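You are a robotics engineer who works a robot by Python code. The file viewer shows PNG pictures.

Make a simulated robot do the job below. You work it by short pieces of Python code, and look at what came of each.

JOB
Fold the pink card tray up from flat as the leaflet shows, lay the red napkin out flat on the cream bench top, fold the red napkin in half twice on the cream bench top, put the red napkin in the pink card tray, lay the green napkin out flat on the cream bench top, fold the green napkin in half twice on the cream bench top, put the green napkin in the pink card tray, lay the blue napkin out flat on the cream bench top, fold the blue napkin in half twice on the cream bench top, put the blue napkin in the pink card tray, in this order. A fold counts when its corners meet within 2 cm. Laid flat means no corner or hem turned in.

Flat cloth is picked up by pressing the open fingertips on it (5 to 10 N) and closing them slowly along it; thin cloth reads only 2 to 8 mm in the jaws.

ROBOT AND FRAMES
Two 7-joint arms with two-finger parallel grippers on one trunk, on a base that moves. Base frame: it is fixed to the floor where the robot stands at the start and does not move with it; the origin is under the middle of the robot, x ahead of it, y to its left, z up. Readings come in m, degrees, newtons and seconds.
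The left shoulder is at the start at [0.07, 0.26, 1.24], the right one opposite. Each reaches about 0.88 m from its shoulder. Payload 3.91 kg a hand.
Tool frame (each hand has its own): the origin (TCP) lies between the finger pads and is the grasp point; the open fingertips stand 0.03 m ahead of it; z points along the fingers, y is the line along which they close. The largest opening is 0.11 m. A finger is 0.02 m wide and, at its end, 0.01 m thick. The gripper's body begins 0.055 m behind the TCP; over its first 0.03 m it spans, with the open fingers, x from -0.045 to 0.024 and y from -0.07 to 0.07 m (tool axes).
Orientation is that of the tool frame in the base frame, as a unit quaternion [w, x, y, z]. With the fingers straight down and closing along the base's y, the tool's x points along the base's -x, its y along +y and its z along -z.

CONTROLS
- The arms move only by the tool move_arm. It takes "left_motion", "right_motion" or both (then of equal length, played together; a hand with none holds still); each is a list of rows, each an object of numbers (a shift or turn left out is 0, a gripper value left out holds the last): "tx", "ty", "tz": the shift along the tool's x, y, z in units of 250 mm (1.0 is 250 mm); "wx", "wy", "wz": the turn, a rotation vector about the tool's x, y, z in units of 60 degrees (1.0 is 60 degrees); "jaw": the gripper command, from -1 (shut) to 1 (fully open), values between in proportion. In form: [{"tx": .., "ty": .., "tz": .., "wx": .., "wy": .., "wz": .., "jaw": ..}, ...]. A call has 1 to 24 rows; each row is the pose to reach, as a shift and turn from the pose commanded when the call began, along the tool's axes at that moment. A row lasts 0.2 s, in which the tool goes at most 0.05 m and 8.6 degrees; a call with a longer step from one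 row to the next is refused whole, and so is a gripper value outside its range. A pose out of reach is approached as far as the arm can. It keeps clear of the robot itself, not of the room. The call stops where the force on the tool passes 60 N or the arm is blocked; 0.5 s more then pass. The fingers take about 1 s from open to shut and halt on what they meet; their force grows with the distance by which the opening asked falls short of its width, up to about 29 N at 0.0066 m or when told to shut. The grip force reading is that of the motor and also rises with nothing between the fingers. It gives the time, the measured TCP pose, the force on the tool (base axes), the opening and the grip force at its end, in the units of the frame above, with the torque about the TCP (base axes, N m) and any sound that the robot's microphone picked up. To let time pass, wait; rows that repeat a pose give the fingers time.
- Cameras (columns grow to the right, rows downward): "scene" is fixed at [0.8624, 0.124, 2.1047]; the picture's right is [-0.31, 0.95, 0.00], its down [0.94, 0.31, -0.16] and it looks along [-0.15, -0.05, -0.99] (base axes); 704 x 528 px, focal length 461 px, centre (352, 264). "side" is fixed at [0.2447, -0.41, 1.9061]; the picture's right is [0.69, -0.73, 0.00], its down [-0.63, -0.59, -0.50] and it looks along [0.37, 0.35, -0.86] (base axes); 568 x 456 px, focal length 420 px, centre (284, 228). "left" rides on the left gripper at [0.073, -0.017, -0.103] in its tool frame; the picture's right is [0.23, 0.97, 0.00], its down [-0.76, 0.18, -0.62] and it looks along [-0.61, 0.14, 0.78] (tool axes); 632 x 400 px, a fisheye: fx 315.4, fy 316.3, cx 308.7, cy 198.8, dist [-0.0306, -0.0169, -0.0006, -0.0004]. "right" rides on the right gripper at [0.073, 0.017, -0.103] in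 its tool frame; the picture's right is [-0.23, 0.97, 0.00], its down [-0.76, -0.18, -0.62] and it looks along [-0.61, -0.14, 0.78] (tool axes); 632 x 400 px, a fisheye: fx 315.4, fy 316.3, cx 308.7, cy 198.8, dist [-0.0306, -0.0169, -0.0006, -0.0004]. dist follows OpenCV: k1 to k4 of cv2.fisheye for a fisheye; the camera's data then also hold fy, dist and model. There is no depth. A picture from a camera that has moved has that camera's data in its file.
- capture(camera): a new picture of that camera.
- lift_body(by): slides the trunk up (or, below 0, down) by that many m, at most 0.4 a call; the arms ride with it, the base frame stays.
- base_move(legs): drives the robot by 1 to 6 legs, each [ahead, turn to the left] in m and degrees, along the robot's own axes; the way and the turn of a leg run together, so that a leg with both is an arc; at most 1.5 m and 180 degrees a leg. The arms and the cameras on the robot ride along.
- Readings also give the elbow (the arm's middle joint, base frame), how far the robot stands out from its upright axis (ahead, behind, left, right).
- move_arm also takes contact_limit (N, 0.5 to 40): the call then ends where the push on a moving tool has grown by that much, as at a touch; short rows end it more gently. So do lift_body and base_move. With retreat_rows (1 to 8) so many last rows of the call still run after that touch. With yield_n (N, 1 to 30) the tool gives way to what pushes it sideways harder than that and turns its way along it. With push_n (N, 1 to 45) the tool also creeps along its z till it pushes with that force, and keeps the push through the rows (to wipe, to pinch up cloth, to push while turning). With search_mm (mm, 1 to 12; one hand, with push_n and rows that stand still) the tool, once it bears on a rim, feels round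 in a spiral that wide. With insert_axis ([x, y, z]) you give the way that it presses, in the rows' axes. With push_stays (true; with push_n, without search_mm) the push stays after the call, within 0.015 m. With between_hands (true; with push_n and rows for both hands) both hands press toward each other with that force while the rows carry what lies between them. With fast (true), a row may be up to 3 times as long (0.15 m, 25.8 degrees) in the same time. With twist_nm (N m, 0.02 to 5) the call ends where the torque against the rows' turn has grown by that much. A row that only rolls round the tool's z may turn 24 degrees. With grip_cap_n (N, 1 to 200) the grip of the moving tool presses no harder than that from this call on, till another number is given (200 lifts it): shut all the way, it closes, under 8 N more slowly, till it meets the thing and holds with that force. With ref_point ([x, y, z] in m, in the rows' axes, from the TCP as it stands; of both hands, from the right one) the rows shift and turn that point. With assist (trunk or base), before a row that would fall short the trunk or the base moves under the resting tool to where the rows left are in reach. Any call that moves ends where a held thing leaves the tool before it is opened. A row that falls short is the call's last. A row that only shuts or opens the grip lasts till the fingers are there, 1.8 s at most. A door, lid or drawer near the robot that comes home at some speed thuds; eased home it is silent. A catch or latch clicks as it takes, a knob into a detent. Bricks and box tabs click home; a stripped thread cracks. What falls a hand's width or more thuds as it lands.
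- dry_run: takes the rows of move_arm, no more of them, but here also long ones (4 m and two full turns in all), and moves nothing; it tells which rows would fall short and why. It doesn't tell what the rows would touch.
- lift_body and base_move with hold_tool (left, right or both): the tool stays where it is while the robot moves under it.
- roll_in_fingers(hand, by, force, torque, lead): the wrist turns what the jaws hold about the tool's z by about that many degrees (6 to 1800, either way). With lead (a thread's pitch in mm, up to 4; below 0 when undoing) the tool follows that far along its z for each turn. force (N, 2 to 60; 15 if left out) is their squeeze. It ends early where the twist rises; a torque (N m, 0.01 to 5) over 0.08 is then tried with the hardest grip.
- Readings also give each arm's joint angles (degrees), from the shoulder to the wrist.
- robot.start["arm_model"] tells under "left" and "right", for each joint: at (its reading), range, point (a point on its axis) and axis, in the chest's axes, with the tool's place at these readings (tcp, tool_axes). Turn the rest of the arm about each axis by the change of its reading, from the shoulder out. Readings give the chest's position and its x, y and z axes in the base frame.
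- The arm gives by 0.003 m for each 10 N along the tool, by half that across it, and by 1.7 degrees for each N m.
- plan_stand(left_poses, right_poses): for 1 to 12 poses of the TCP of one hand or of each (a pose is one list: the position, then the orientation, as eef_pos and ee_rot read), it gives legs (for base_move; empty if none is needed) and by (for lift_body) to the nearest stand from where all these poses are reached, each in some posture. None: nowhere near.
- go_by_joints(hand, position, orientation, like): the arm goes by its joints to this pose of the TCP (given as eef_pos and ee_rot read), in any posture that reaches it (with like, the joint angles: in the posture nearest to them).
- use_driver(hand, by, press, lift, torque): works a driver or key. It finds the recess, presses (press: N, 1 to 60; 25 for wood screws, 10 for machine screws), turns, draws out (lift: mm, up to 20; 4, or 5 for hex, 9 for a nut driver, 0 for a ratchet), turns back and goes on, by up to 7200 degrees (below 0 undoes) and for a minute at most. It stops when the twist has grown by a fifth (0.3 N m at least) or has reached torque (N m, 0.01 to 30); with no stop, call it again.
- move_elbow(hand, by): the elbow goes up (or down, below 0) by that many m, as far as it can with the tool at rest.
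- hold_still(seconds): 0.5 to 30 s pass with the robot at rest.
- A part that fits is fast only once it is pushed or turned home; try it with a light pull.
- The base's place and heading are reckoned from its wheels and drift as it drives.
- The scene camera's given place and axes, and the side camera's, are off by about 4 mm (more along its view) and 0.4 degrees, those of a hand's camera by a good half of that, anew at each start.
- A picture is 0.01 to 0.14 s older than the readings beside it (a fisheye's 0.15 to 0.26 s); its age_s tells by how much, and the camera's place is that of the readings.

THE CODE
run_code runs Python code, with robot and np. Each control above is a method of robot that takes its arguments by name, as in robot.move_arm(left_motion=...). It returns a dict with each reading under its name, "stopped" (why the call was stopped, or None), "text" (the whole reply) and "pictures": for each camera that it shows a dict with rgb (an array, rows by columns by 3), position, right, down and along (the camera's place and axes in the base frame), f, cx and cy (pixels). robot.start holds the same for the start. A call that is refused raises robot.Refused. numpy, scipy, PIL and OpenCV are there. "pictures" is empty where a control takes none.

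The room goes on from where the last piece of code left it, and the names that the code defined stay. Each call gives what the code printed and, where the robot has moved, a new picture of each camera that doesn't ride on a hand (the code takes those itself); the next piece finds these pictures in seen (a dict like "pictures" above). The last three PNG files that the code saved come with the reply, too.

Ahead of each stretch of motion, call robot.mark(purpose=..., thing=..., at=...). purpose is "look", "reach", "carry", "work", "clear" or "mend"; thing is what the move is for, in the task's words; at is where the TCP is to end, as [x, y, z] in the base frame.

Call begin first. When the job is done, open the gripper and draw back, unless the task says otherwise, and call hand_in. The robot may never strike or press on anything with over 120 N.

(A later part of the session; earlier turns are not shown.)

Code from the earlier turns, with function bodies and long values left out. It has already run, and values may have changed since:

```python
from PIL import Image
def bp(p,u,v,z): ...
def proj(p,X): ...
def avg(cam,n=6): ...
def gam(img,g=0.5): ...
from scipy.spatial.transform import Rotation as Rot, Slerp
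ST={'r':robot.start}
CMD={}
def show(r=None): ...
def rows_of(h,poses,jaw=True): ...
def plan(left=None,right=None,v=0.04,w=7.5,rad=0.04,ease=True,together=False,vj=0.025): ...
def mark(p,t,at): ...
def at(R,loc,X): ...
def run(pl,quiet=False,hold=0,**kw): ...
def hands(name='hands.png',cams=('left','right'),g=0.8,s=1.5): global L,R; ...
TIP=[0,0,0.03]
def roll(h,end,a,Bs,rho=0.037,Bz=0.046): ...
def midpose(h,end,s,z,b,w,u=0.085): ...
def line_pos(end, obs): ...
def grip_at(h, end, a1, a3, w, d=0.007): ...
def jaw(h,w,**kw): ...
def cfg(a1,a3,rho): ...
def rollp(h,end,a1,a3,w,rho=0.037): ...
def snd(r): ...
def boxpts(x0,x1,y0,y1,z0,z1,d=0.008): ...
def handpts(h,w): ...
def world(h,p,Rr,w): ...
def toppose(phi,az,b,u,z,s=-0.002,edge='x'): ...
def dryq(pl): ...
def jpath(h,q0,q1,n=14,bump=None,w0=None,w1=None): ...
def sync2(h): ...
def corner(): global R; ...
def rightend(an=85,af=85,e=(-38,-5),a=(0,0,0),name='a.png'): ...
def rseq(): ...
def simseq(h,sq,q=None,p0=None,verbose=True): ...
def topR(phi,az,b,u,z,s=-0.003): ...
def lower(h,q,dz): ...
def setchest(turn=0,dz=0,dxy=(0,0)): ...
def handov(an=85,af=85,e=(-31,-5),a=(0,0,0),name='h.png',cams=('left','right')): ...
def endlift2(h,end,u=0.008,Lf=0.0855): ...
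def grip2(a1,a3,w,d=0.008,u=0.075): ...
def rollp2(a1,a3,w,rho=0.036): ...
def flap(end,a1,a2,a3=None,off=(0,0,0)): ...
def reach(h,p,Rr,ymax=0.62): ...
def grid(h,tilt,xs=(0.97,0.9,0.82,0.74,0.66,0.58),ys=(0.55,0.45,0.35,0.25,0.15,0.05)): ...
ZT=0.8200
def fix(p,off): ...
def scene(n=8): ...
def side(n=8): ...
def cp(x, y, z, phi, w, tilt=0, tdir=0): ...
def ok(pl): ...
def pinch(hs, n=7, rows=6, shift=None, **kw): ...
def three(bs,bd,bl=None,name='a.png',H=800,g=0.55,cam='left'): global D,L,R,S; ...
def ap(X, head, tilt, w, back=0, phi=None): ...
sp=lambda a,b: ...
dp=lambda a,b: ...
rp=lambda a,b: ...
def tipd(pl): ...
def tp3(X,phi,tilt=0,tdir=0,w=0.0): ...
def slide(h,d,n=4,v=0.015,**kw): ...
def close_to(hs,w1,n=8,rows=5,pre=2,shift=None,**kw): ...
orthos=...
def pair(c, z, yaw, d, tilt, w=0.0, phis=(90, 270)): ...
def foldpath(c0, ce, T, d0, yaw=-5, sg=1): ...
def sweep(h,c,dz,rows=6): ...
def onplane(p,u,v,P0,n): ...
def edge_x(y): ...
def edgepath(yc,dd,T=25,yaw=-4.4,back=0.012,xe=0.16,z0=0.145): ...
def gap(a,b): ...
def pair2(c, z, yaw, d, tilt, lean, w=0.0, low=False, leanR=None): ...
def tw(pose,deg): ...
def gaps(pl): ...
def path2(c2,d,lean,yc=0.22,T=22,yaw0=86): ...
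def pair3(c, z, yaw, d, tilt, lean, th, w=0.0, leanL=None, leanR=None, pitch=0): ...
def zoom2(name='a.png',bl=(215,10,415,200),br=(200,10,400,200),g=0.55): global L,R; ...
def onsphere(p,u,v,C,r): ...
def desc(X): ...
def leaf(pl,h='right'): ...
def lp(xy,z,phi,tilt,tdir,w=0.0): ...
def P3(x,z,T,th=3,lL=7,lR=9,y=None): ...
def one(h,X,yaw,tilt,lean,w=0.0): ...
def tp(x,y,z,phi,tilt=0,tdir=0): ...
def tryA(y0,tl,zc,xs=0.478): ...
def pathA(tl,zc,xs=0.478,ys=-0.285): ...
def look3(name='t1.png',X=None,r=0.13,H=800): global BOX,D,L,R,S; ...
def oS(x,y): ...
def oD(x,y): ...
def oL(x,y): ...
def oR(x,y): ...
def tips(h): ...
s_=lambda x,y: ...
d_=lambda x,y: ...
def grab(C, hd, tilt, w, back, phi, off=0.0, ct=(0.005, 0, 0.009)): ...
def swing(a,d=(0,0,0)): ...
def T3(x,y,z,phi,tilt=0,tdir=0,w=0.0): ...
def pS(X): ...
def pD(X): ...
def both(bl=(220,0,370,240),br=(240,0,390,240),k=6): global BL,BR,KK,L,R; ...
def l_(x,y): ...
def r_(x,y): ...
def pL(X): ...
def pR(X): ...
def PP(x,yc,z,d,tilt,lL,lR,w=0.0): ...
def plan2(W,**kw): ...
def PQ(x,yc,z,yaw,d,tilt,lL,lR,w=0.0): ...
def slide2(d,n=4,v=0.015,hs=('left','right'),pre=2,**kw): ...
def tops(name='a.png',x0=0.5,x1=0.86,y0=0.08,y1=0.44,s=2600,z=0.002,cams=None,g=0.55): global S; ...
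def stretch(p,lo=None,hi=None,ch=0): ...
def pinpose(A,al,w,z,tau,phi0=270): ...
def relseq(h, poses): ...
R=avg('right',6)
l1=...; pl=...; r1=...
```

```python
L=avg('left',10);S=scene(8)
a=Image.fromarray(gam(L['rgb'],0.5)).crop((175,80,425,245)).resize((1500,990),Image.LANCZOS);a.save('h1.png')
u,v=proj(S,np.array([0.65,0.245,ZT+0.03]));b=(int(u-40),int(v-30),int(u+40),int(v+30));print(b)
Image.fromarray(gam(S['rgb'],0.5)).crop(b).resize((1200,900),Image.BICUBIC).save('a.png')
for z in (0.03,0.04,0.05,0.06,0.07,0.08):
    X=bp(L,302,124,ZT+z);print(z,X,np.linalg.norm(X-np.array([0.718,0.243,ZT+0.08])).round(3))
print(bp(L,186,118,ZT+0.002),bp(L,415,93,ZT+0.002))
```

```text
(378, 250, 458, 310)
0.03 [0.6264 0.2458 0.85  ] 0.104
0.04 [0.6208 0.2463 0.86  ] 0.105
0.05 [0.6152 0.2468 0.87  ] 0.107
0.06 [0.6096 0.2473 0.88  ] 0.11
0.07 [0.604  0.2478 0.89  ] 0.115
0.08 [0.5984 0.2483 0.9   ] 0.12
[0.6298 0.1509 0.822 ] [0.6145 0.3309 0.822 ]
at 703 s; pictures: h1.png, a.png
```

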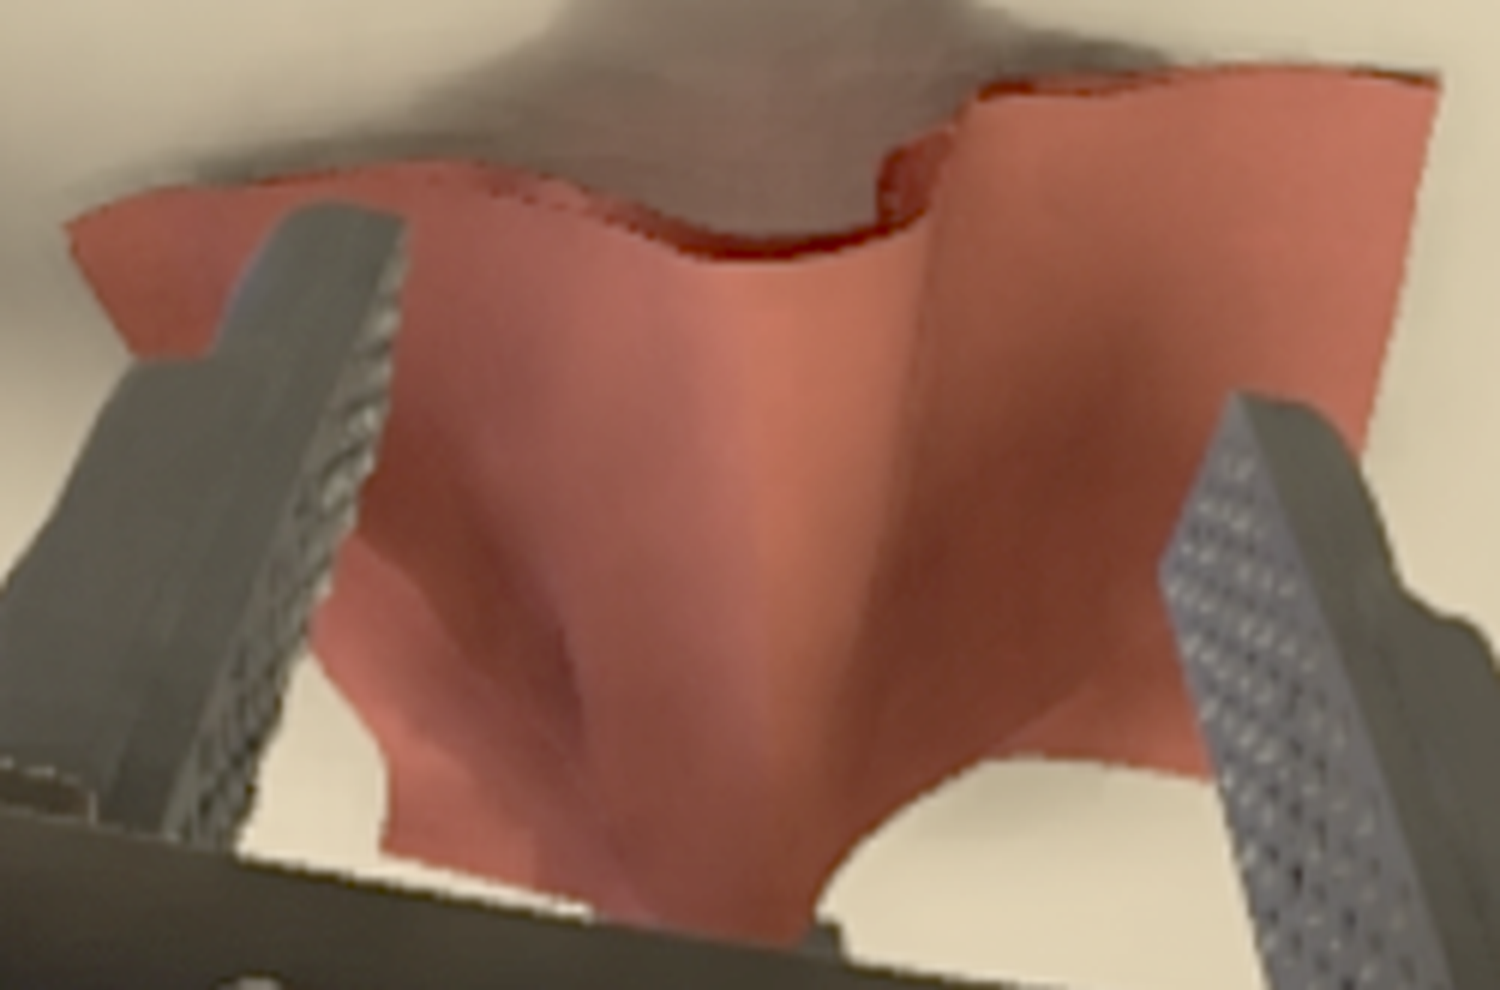

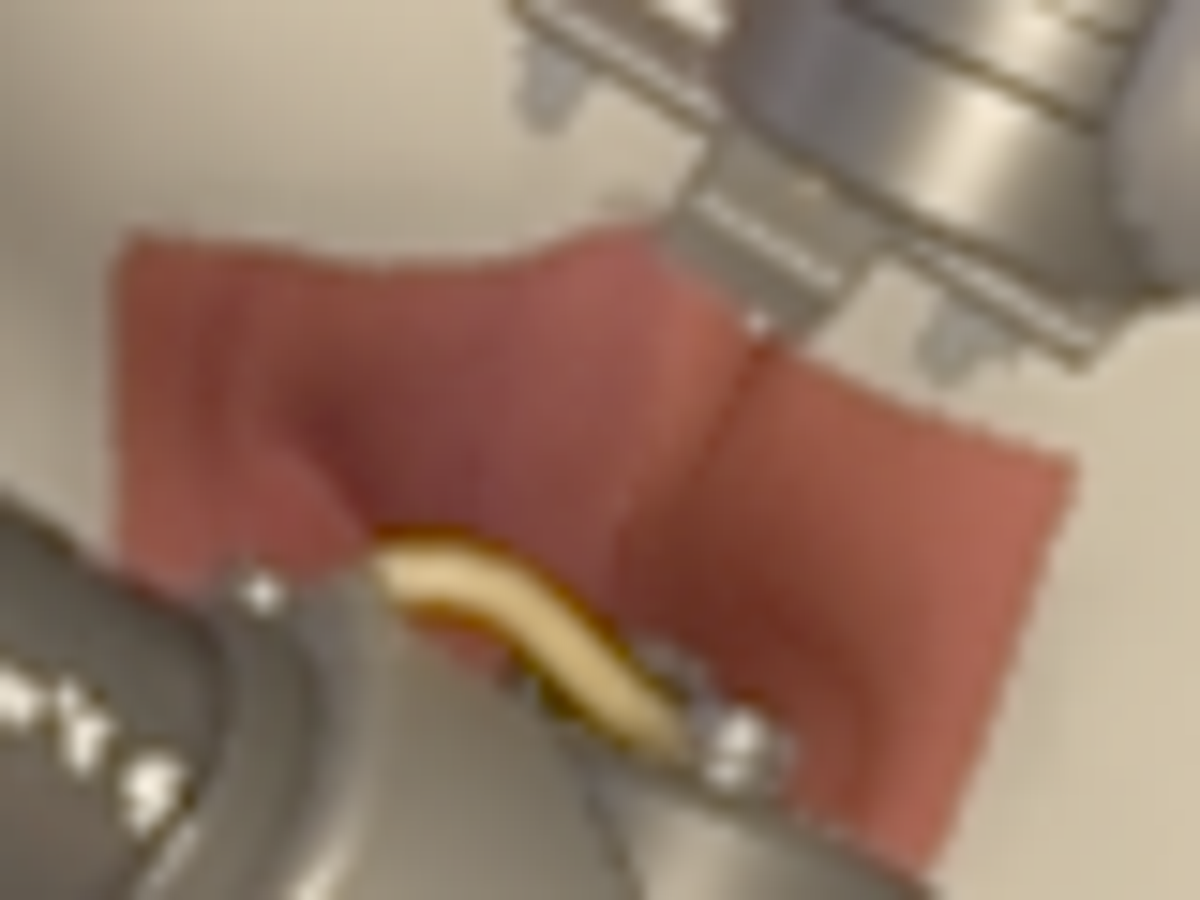

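```python
l1=T3(0.623,0.245,0.036,166,6,-10,0.062)
pl=plan(left=[T3(0.615,0.246,0.06,166,6,-10,0.066),l1],right=[tuple(CMD['right'])],v=0.02)
print(gaps(pl))
if ok({'left':pl['left']}) and gaps(pl)>=0.018:
    mark('reach','red napkin',l1[0]);run({'left':pl['left']},quiet=True)
    L=avg('left',6);Image.fromarray(gam(L['rgb'],0.5)).crop((130,50,480,260)).resize((1400,840),Image.LANCZOS).save('h1.png');print(tips('left'))
```

```text
0.028
[0.6221 0.2454 0.8555]
at 704 s; pictures: scene, side, h1.png
```

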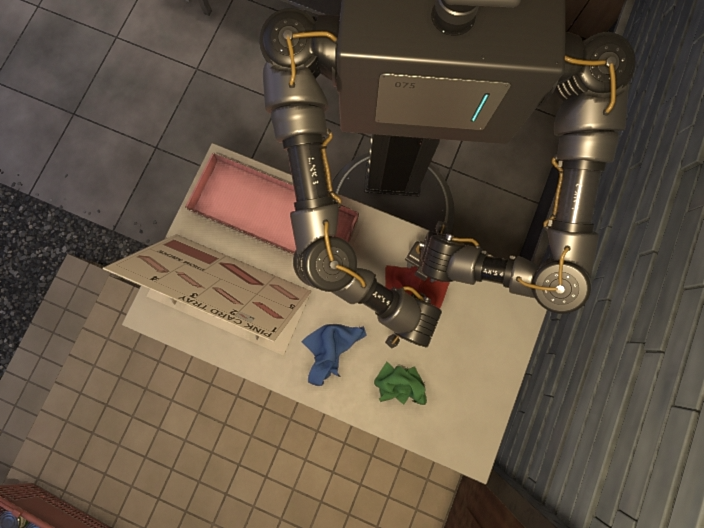

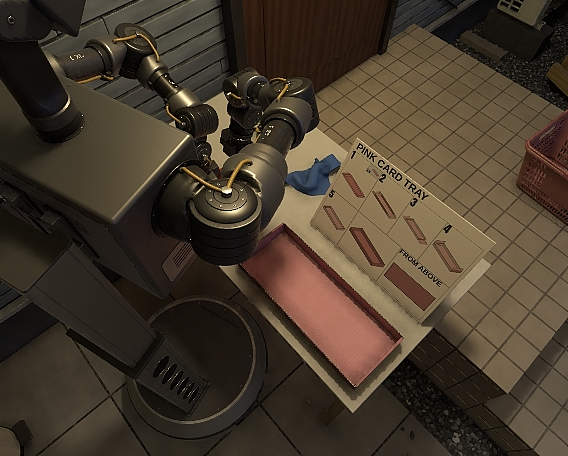

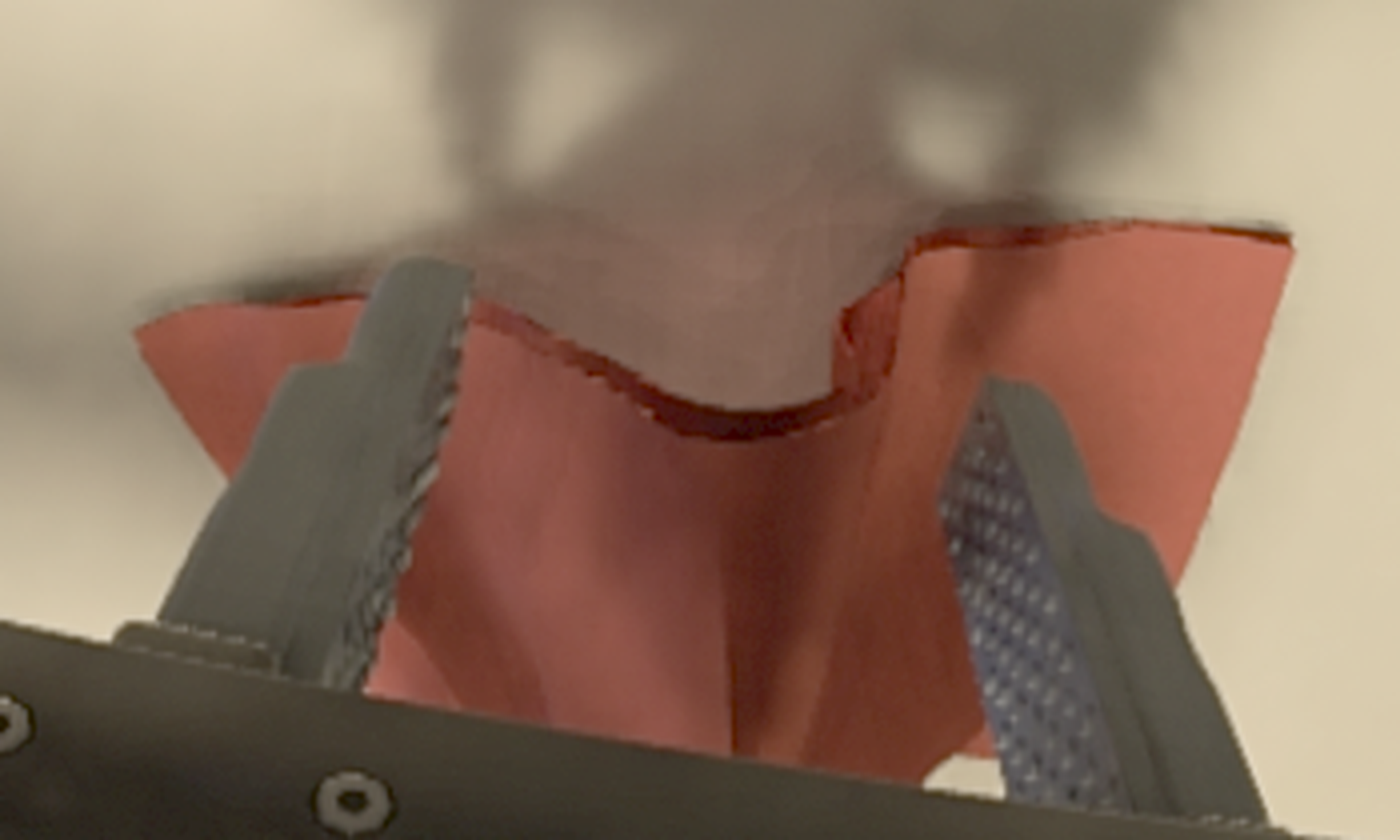

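```python
for z in (0.04,0.045,0.05,0.055,0.06,0.065): print(z,bp(L,316.25,160,ZT+z),(0.6264-(z-0.03)*0.56))
```

```text
0.04 [0.6283 0.25   0.86  ] 0.6207999999999999
0.045 [0.6246 0.25   0.865 ] 0.618
0.05 [0.6208 0.25   0.87  ] 0.6152
0.055 [0.617 0.25  0.875] 0.6123999999999999
0.06 [0.6133 0.25   0.88  ] 0.6095999999999999
0.065 [0.6095 0.2499 0.885 ] 0.6068
at 704 s; pictures: none, as the robot has not moved
```

```python
mark('work','red napkin',CMD['left'][0])
p,Rr,w=CMD['left']
seq=[(p,Rr,w*(1-(i+1)/5)) for i in range(5)]+[(p,Rr,0.0)]
r=robot.move_arm(left_motion=rows_of('left',seq));ST['r']=r;CMD['left'][2]=0.0;show()
L=avg('left',6);R=avg('right',4)
im=Image.new('RGB',(1400,1680));im.paste(Image.fromarray(gam(L['rgb'],0.5)).crop((130,50,480,260)).resize((1400,840),Image.LANCZOS),(0,0));im.paste(Image.fromarray(gam(R['rgb'],0.5)).crop((130,10,480,220)).resize((1400,840),Image.LANCZOS),(0,840));im.save('h1.png')
```

```text
t 711.9 stopped None {}
left [0.6199 0.2446 0.8869] z [ 0.092 -0.017 -0.996] phi 165.9 F [0.4, -0.1, 0.1] w 0.0042 g 11.4 
    q [70.9, 5.9, -115.6, 106.9, -67.3, -31.4, 162.1] el [0.6336, 0.467, 1.233]
right [0.7209 0.2421 0.9088] z [-0.306  0.018 -0.952] phi -4.0 F [-0.7, -0.4, -1.0] w 0.0025 g 29.2 
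    q [75.4, -7.8, -112.6, 61.8, -65.8, 14.3, -1.0] el [0.7421, 0.0283, 1.2689]
at 712 s; pictures: scene, side, h1.png
```

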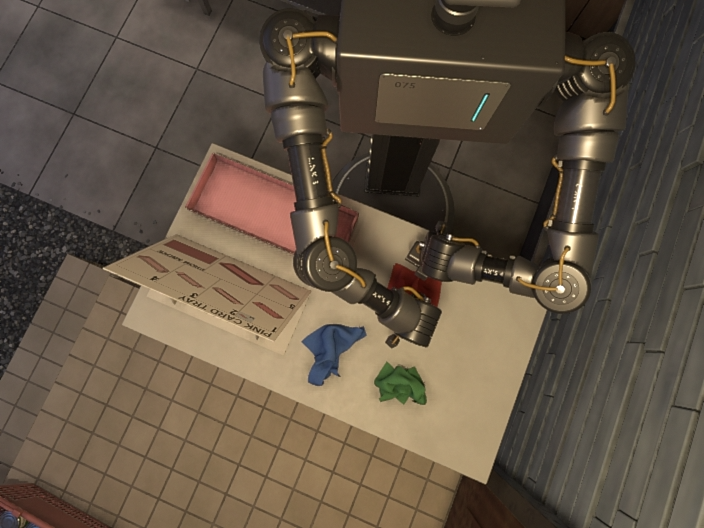

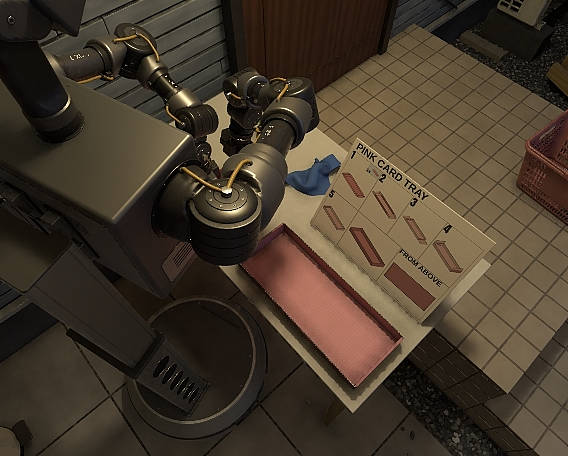

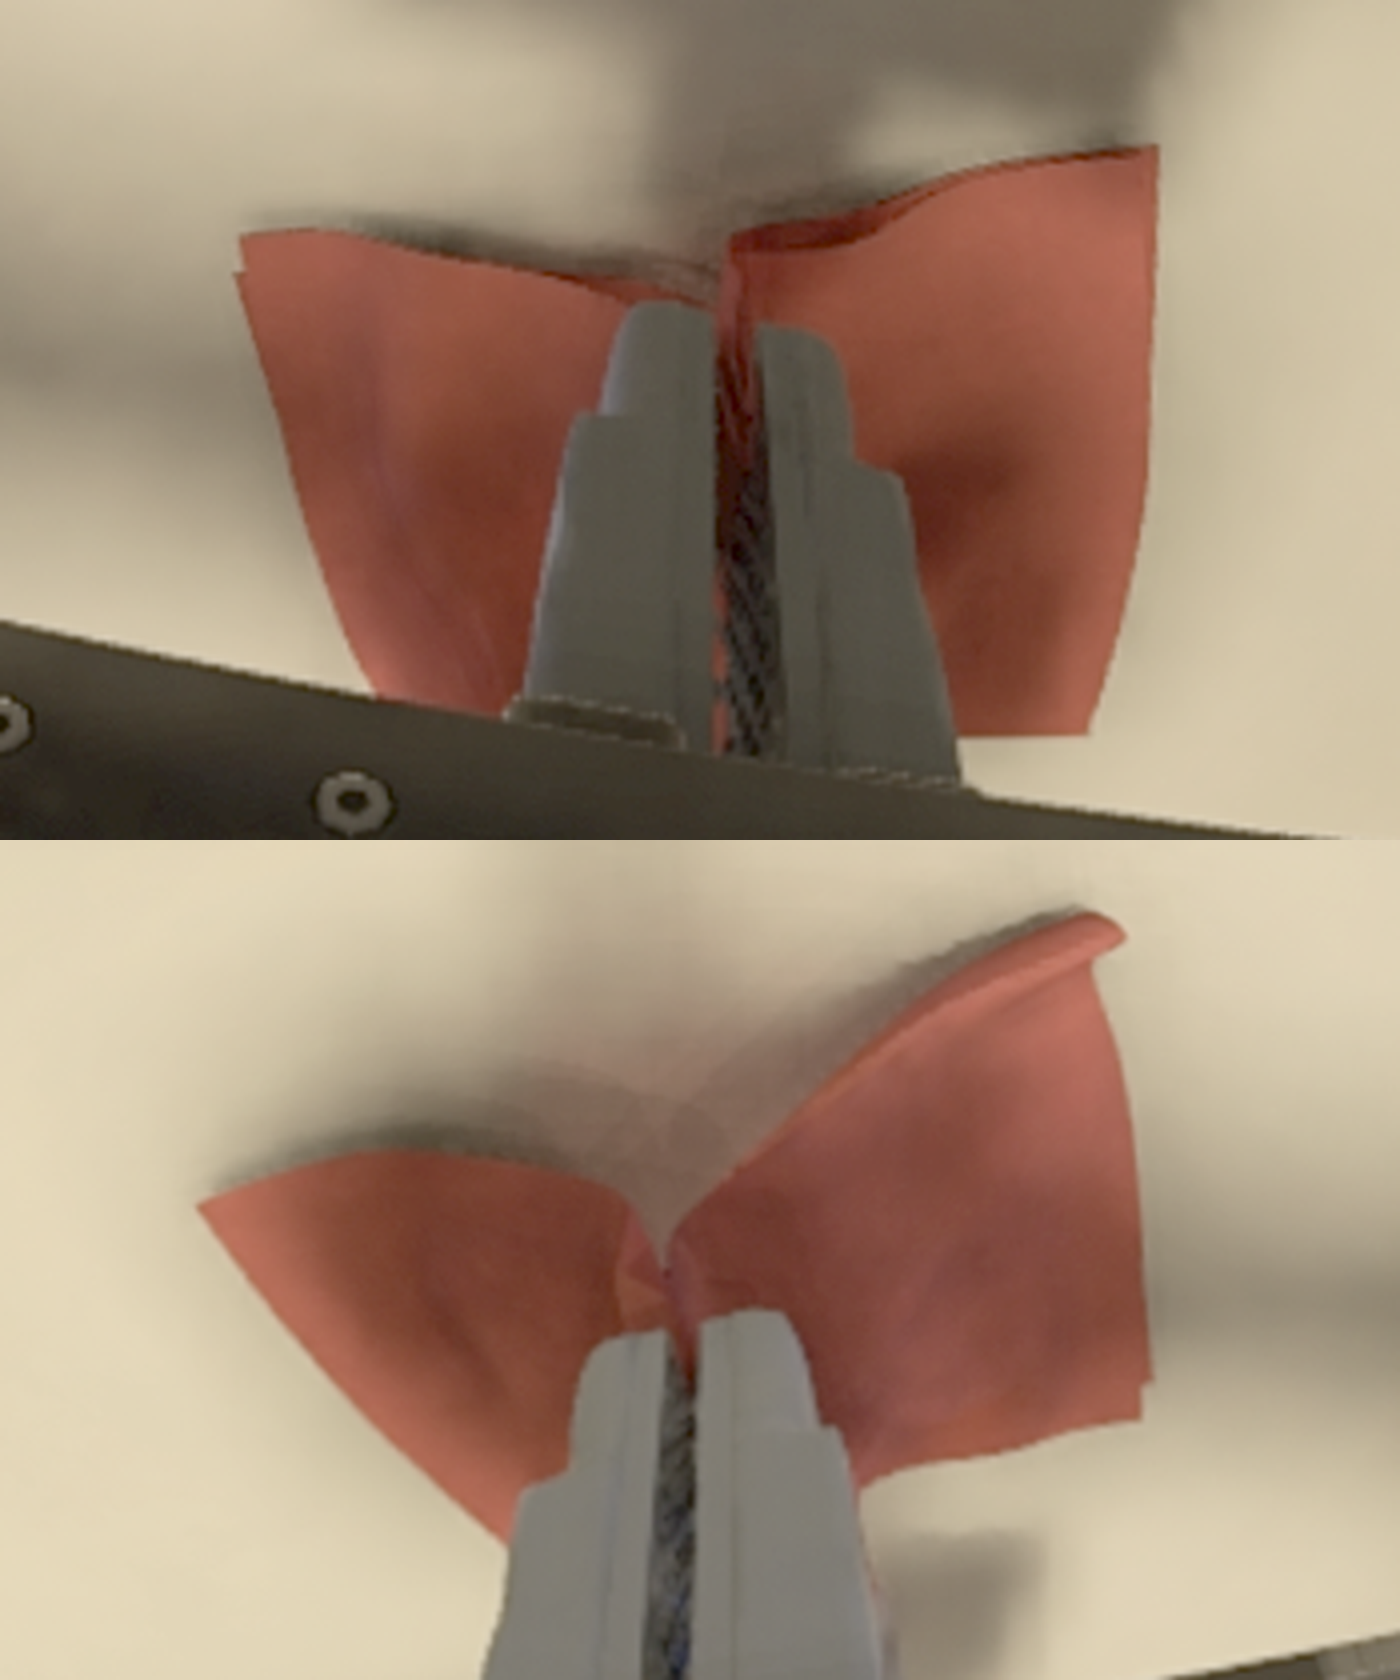

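```python
tl=tips('left');tr=tips('right')
for nm,px in (('-y top',(240,235)),('-y bot',(235,272)),('+y',(1157,147))):
    X=bp(L,130+px[0]/4,50+px[1]/4,ZT+0.002);print(nm,X,np.linalg.norm(X-tl).round(3))
for nm,px in (('+y fold',(198,1207-840)),('-y fold',(1100,935-840))):
    X=bp(R,130+px[0]/4,10+px[1]/4,ZT+0.004);print(nm,X,np.linalg.norm(X-tr).round(3))
d=np.linalg.norm(tl-tr);print(d)
def H2(c,z,yaw,d,tilt,th,lL,lR,w=0.0,dphi=0):
    o=pair3(c,z,yaw,d,tilt,0,th,w,lL,lR)
    if dphi:
        p,Rr,w=o[0];X=p+Rr.apply(TIP);Rr=Rr*Rot.from_euler('z',-dphi,degrees=True);o[0]=(at(Rr,TIP,X),Rr,w)
    return o
o=H2((0.667,0.2435),0.0487,89,d,0,14.7,6,18,dphi=-13)
print([np.degrees((o[i][1].inv()*CMD[h][1]).magnitude()).round(1) for i,h in enumerate(('left','right'))],[np.round(o[i][0]-CMD[h][0],4) for i,h in enumerate(('left','right'))])
yc=0.262;ex=edge_x(yc);d2=0.090
for lL,lR in ((4,18),(6,14),(8,12)):
    W=[H2((0.667,0.2435),0.085,85,d2,0,8,5,19,dphi=-11),H2((0.66,0.25),0.125,60,d2,0,2,4,19,dphi=-4),H2((0.61,0.26),0.125,15,d2,-6,0,lL,lR),H2((0.54,yc),0.125,-4.4,d2,-18,0,lL,lR),H2((ex-0.05,yc),0.11,-4.4,d2,-30,0,lL,lR)]
    W2=[H2((ex-0.045,yc),0.045,-4.4,d2,-30,0,lL,lR),H2((ex+0.02,yc-0.003),0.032,-4.4,d2,-20,0,lL,lR),H2((ex+0.09,yc-0.008),0.02,-4.4,d2,-6,0,lL,lR),H2((ex+0.165,yc-0.013),0.014,-4.4,d2,6,0,lL,lR)]
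    pl=plan2(W+W2,v=0.035,w=8);print(lL,lR,len(pl['left']),gaps(pl),leaf(pl))
    pl=plan2(W,v=0.03,w=7);print(ok(pl),len(pl['left']))
```

```text
-y top [0.6158 0.1734 0.822 ] 0.079
-y bot [0.6221 0.1711 0.822 ] 0.081
+y [0.6033 0.3067 0.822 ] 0.074
+y fold [0.7286 0.3196 0.824 ] 0.097
-y fold [0.7291 0.1747 0.824 ] 0.09
0.09203446150138136
[np.float64(0.9), np.float64(3.0)] [array([-0.0006, -0.0012,  0.001 ]), array([-0.0005,  0.0022,  0.0004])]
4 18 24 0.025 0.186
True 20
6 14 24 0.024 0.188
True 20
8 12 24 0.024 0.19
True 20
at 712 s; pictures: scene, side
```

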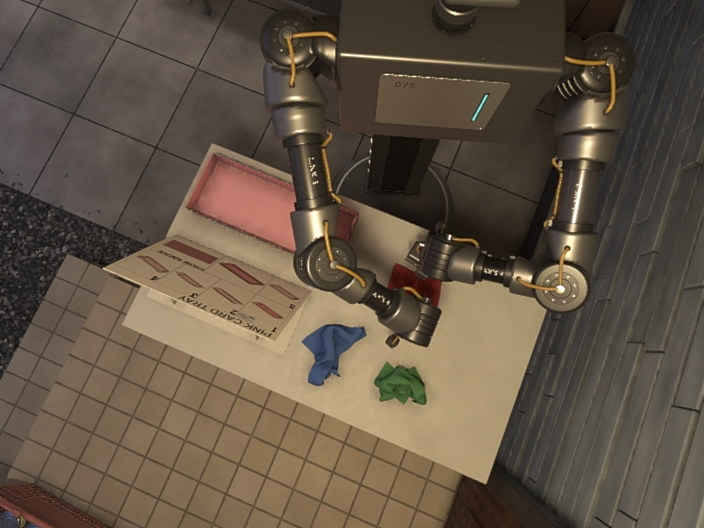

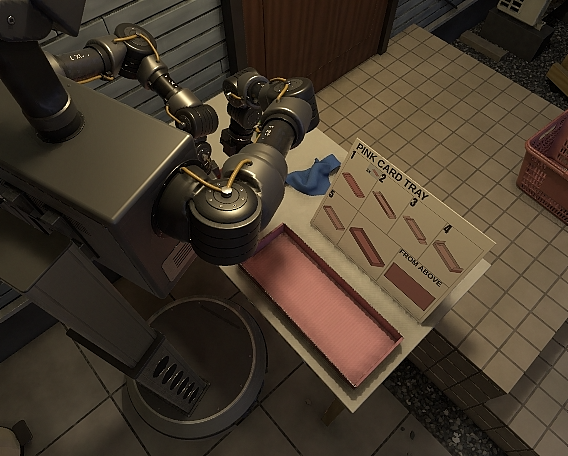

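```python
lL,lR=4,18
W=[H2((0.667,0.2435),0.085,85,d2,0,9,5,19,dphi=-11),H2((0.66,0.25),0.12,60,d2,0,5,4,19,dphi=-4),H2((0.61,0.26),0.12,15,d2,-6,4,lL,lR),H2((0.54,yc),0.12,-4.4,d2,-18,4,lL,lR),H2((ex-0.05,yc),0.108,-4.4,d2,-30,4,lL,lR)]
pl=plan2(W,v=0.03,w=7);print(gaps(pl))
if ok(pl) and gaps(pl)>=0.02:
    mark('work','red napkin',W[-1][0][0]);run(pl)
look3('t1.png',np.array([ex-0.04,yc,ZT+0.06]),0.13,800)
```

```text
0.025
t 716.5 stopped None {}
left [0.4718 0.3081 0.952 ] z [-0.51 -0.03 -0.86] phi 87.5 F [0.0, 0.1, -0.1] w 0.0038 g 10.9 
    q [76.3, 15.9, -118.0, 122.9, -67.0, 2.6, 87.7] el [0.6218, 0.5344, 1.2701]
right [0.4621 0.2066 0.9566] z [-0.452  0.345 -0.823] phi -103.6 F [-0.3, -0.4, 0.5] w 0.0025 g 29.0 
    q [55.5, 7.3, -97.0, 119.2, -62.0, -22.0, 121.4] el [0.7173, -0.076, 1.1531]
at 717 s; pictures: scene, side, t1.png, h1.png
```

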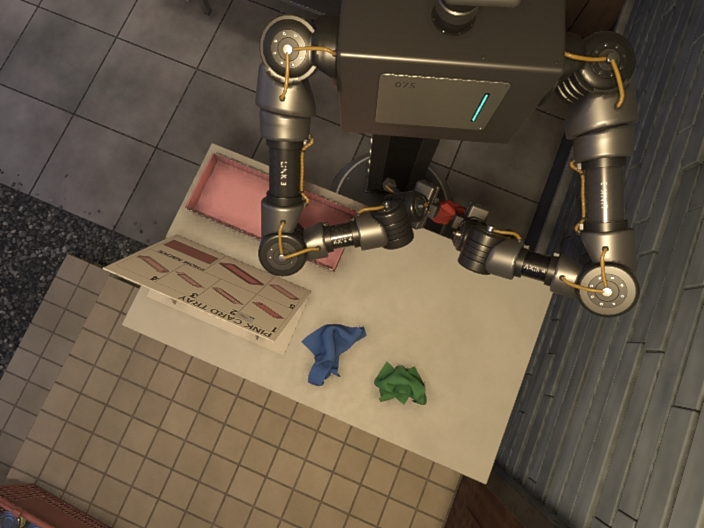

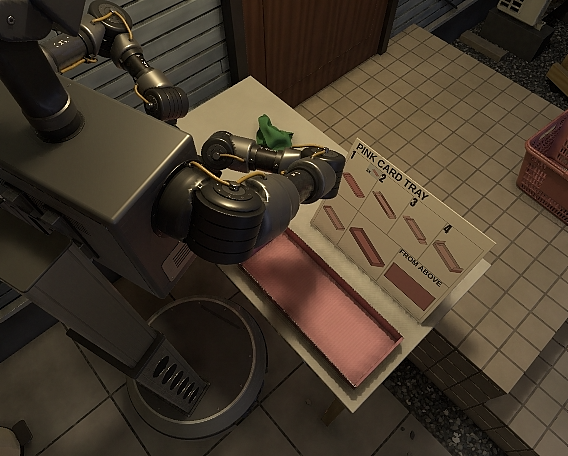

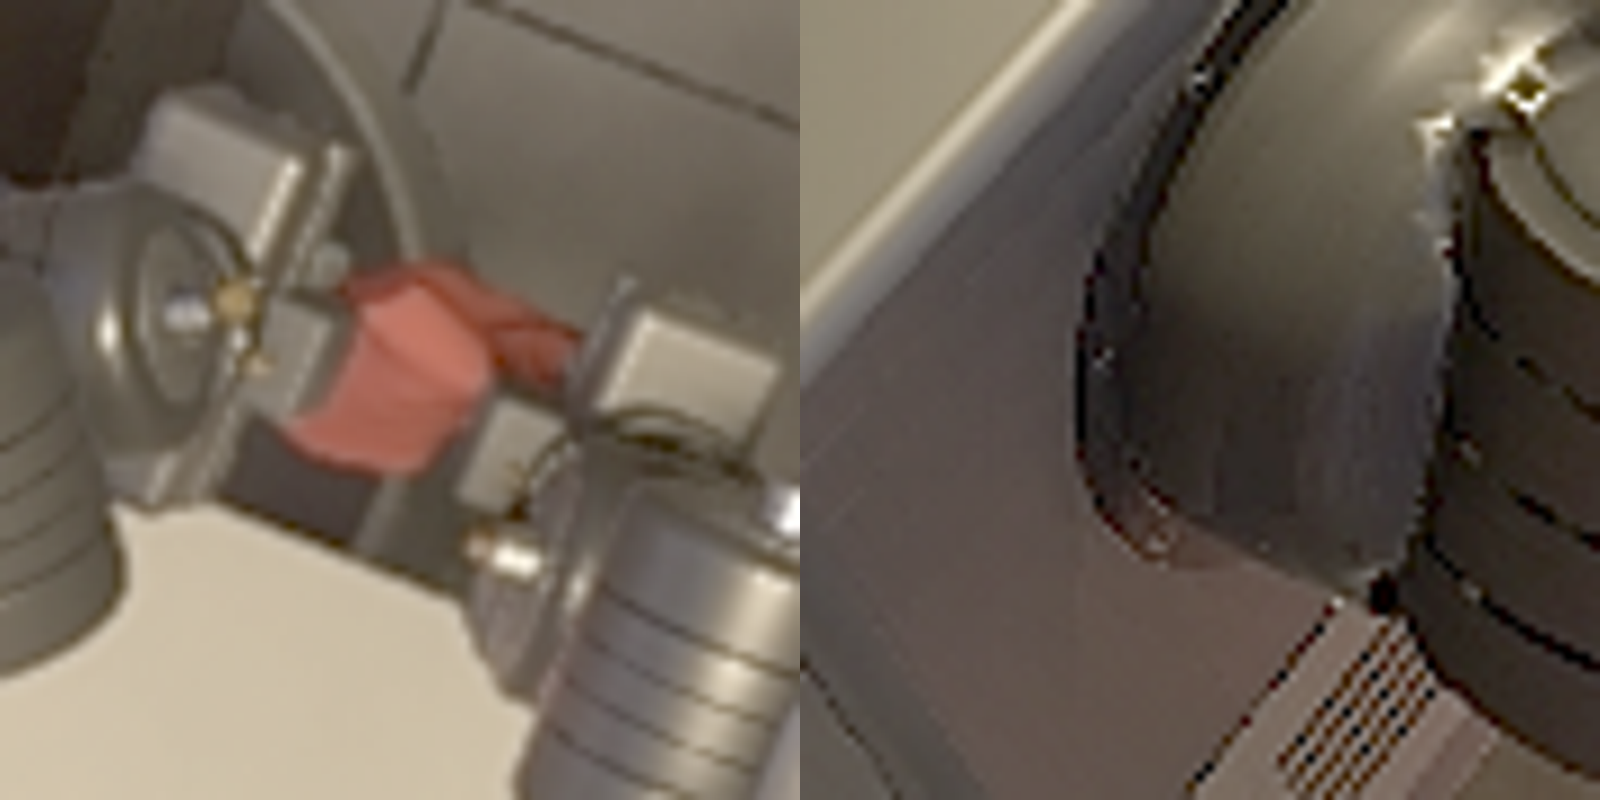

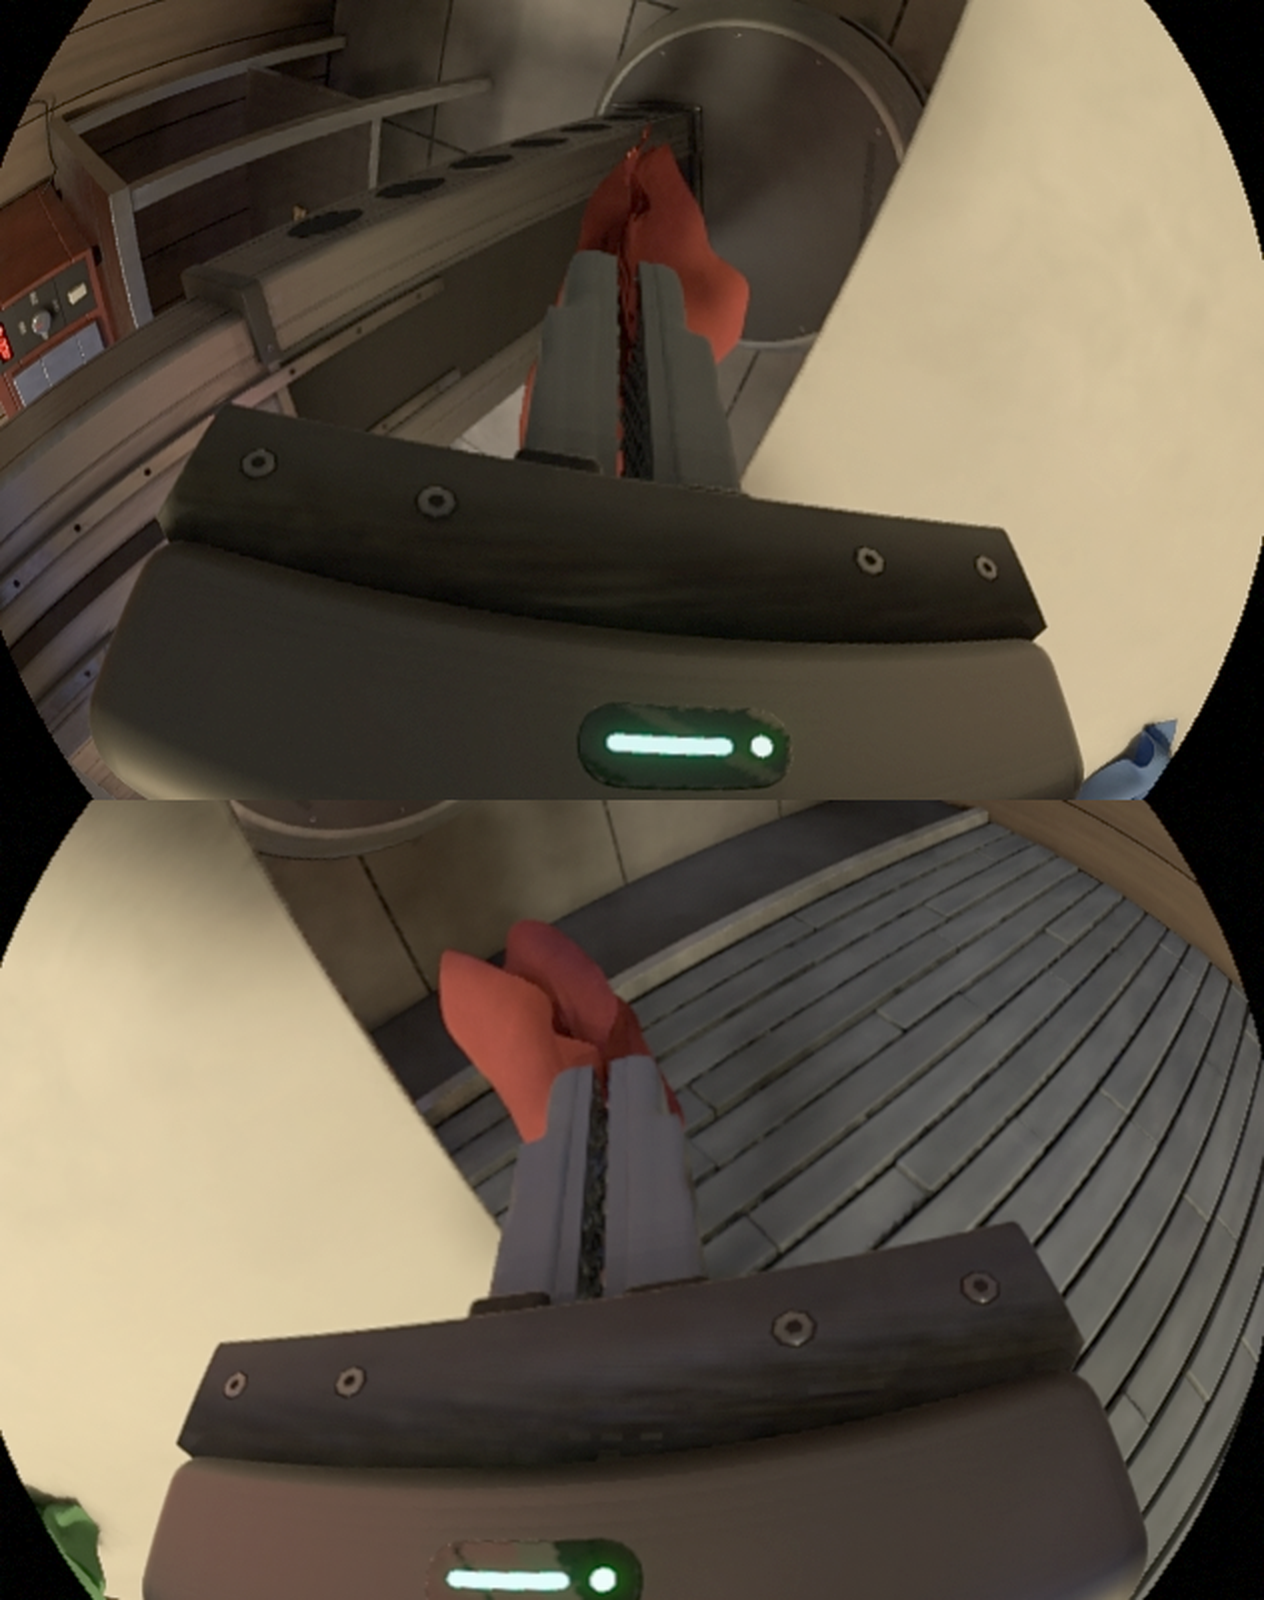

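```python
d3=0.095
W2=[H2((ex-0.047,yc),0.045,-4.4,d3,-30,4,lL,lR),H2((ex+0.02,yc-0.003),0.030,-4.4,d3,-20,3,lL,lR),H2((ex+0.09,yc-0.008),0.02,-4.4,d3,-6,2,lL,lR),H2((ex+0.165,yc-0.013),0.015,-4.4,d3,6,1,lL,lR)]
pl=plan2(W2,v=0.025,w=5,rad=0.02);print(gaps(pl))
if ok(pl) and gaps(pl)>=0.02:
    mark('work','red napkin',W2[-1][0][0]);run(pl)
hands('h1.png',s=2);orthos('a.png',0.53,0.73,0.15,0.35,3200)
```

```text
0.036
t 719.8 stopped None {}
left [0.6676 0.3002 0.8645] z [ 0.086 -0.076 -0.993] phi 85.1 F [-1.4, -0.8, 3.5] w 0.0038 g 28.5 
    q [73.4, 14.1, -119.7, 99.2, -52.5, -24.1, 62.9] el [0.622, 0.5196, 1.2472]
right [0.6583 0.1928 0.8641] z [ 0.125  0.296 -0.947] phi -92.5 F [-0.2, -0.1, -0.1] w 0.0025 g 29.2 
    q [59.3, 11.4, -104.5, 100.8, -54.3, -42.4, 92.9] el [0.7334, -0.1004, 1.1737]
at 720 s; pictures: scene, side, h1.png, a.png
```

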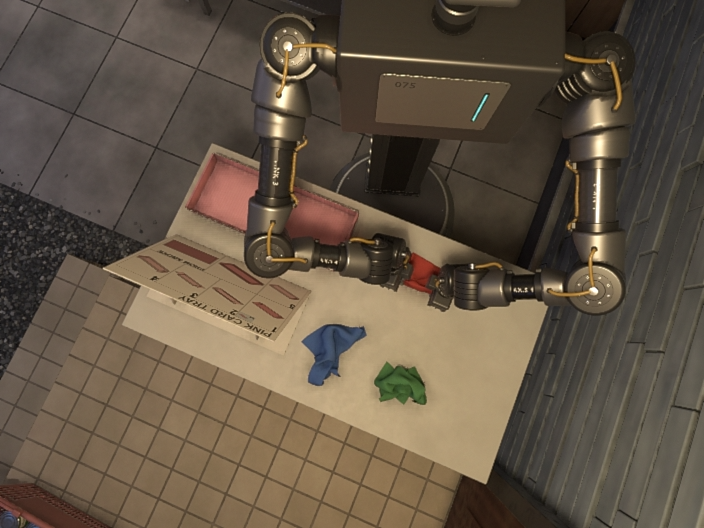

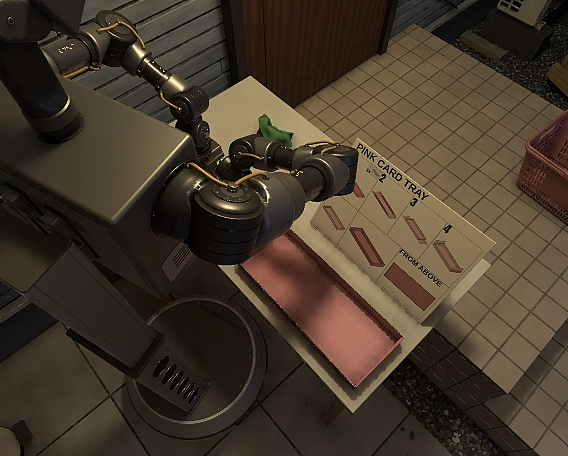

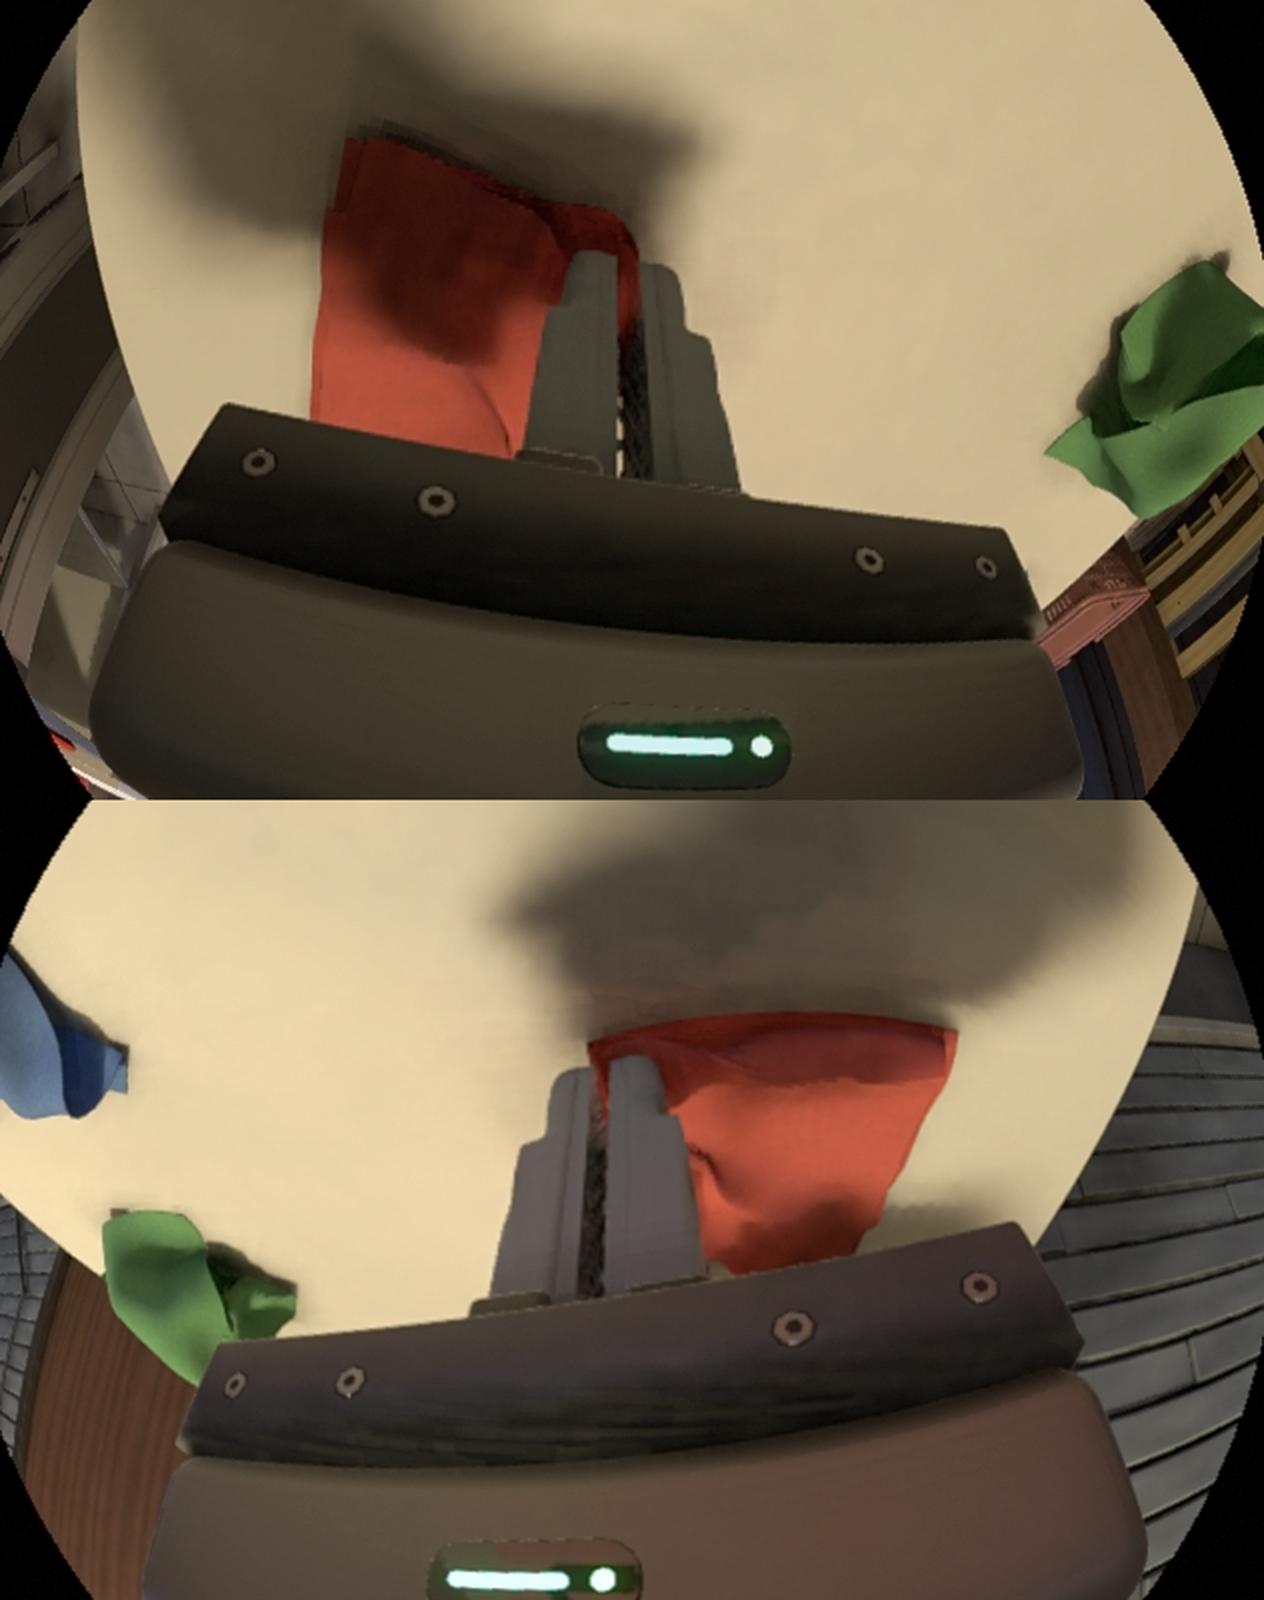

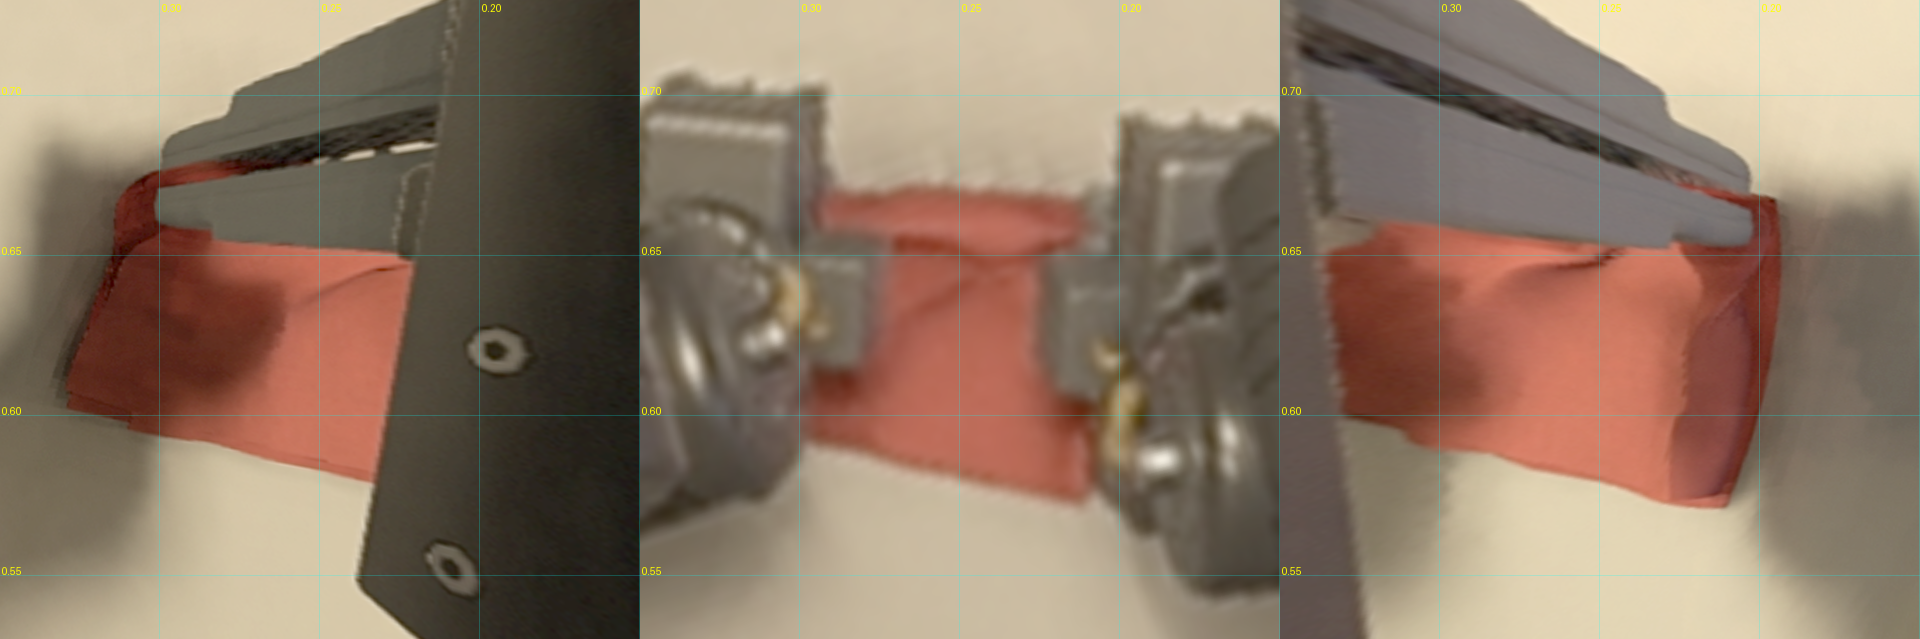

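```python
L=avg('left',16);R=avg('right',10)
Image.fromarray(gam(L['rgb'],0.42)).crop((140,50,340,230)).resize((1600,1440),Image.LANCZOS).save('h1.png')
Image.fromarray(gam(R['rgb'],0.5)).crop((280,90,500,240)).resize((1540,1050),Image.LANCZOS).save('a.png')
```

```text
at 720 s; pictures: h1.png, a.png
```

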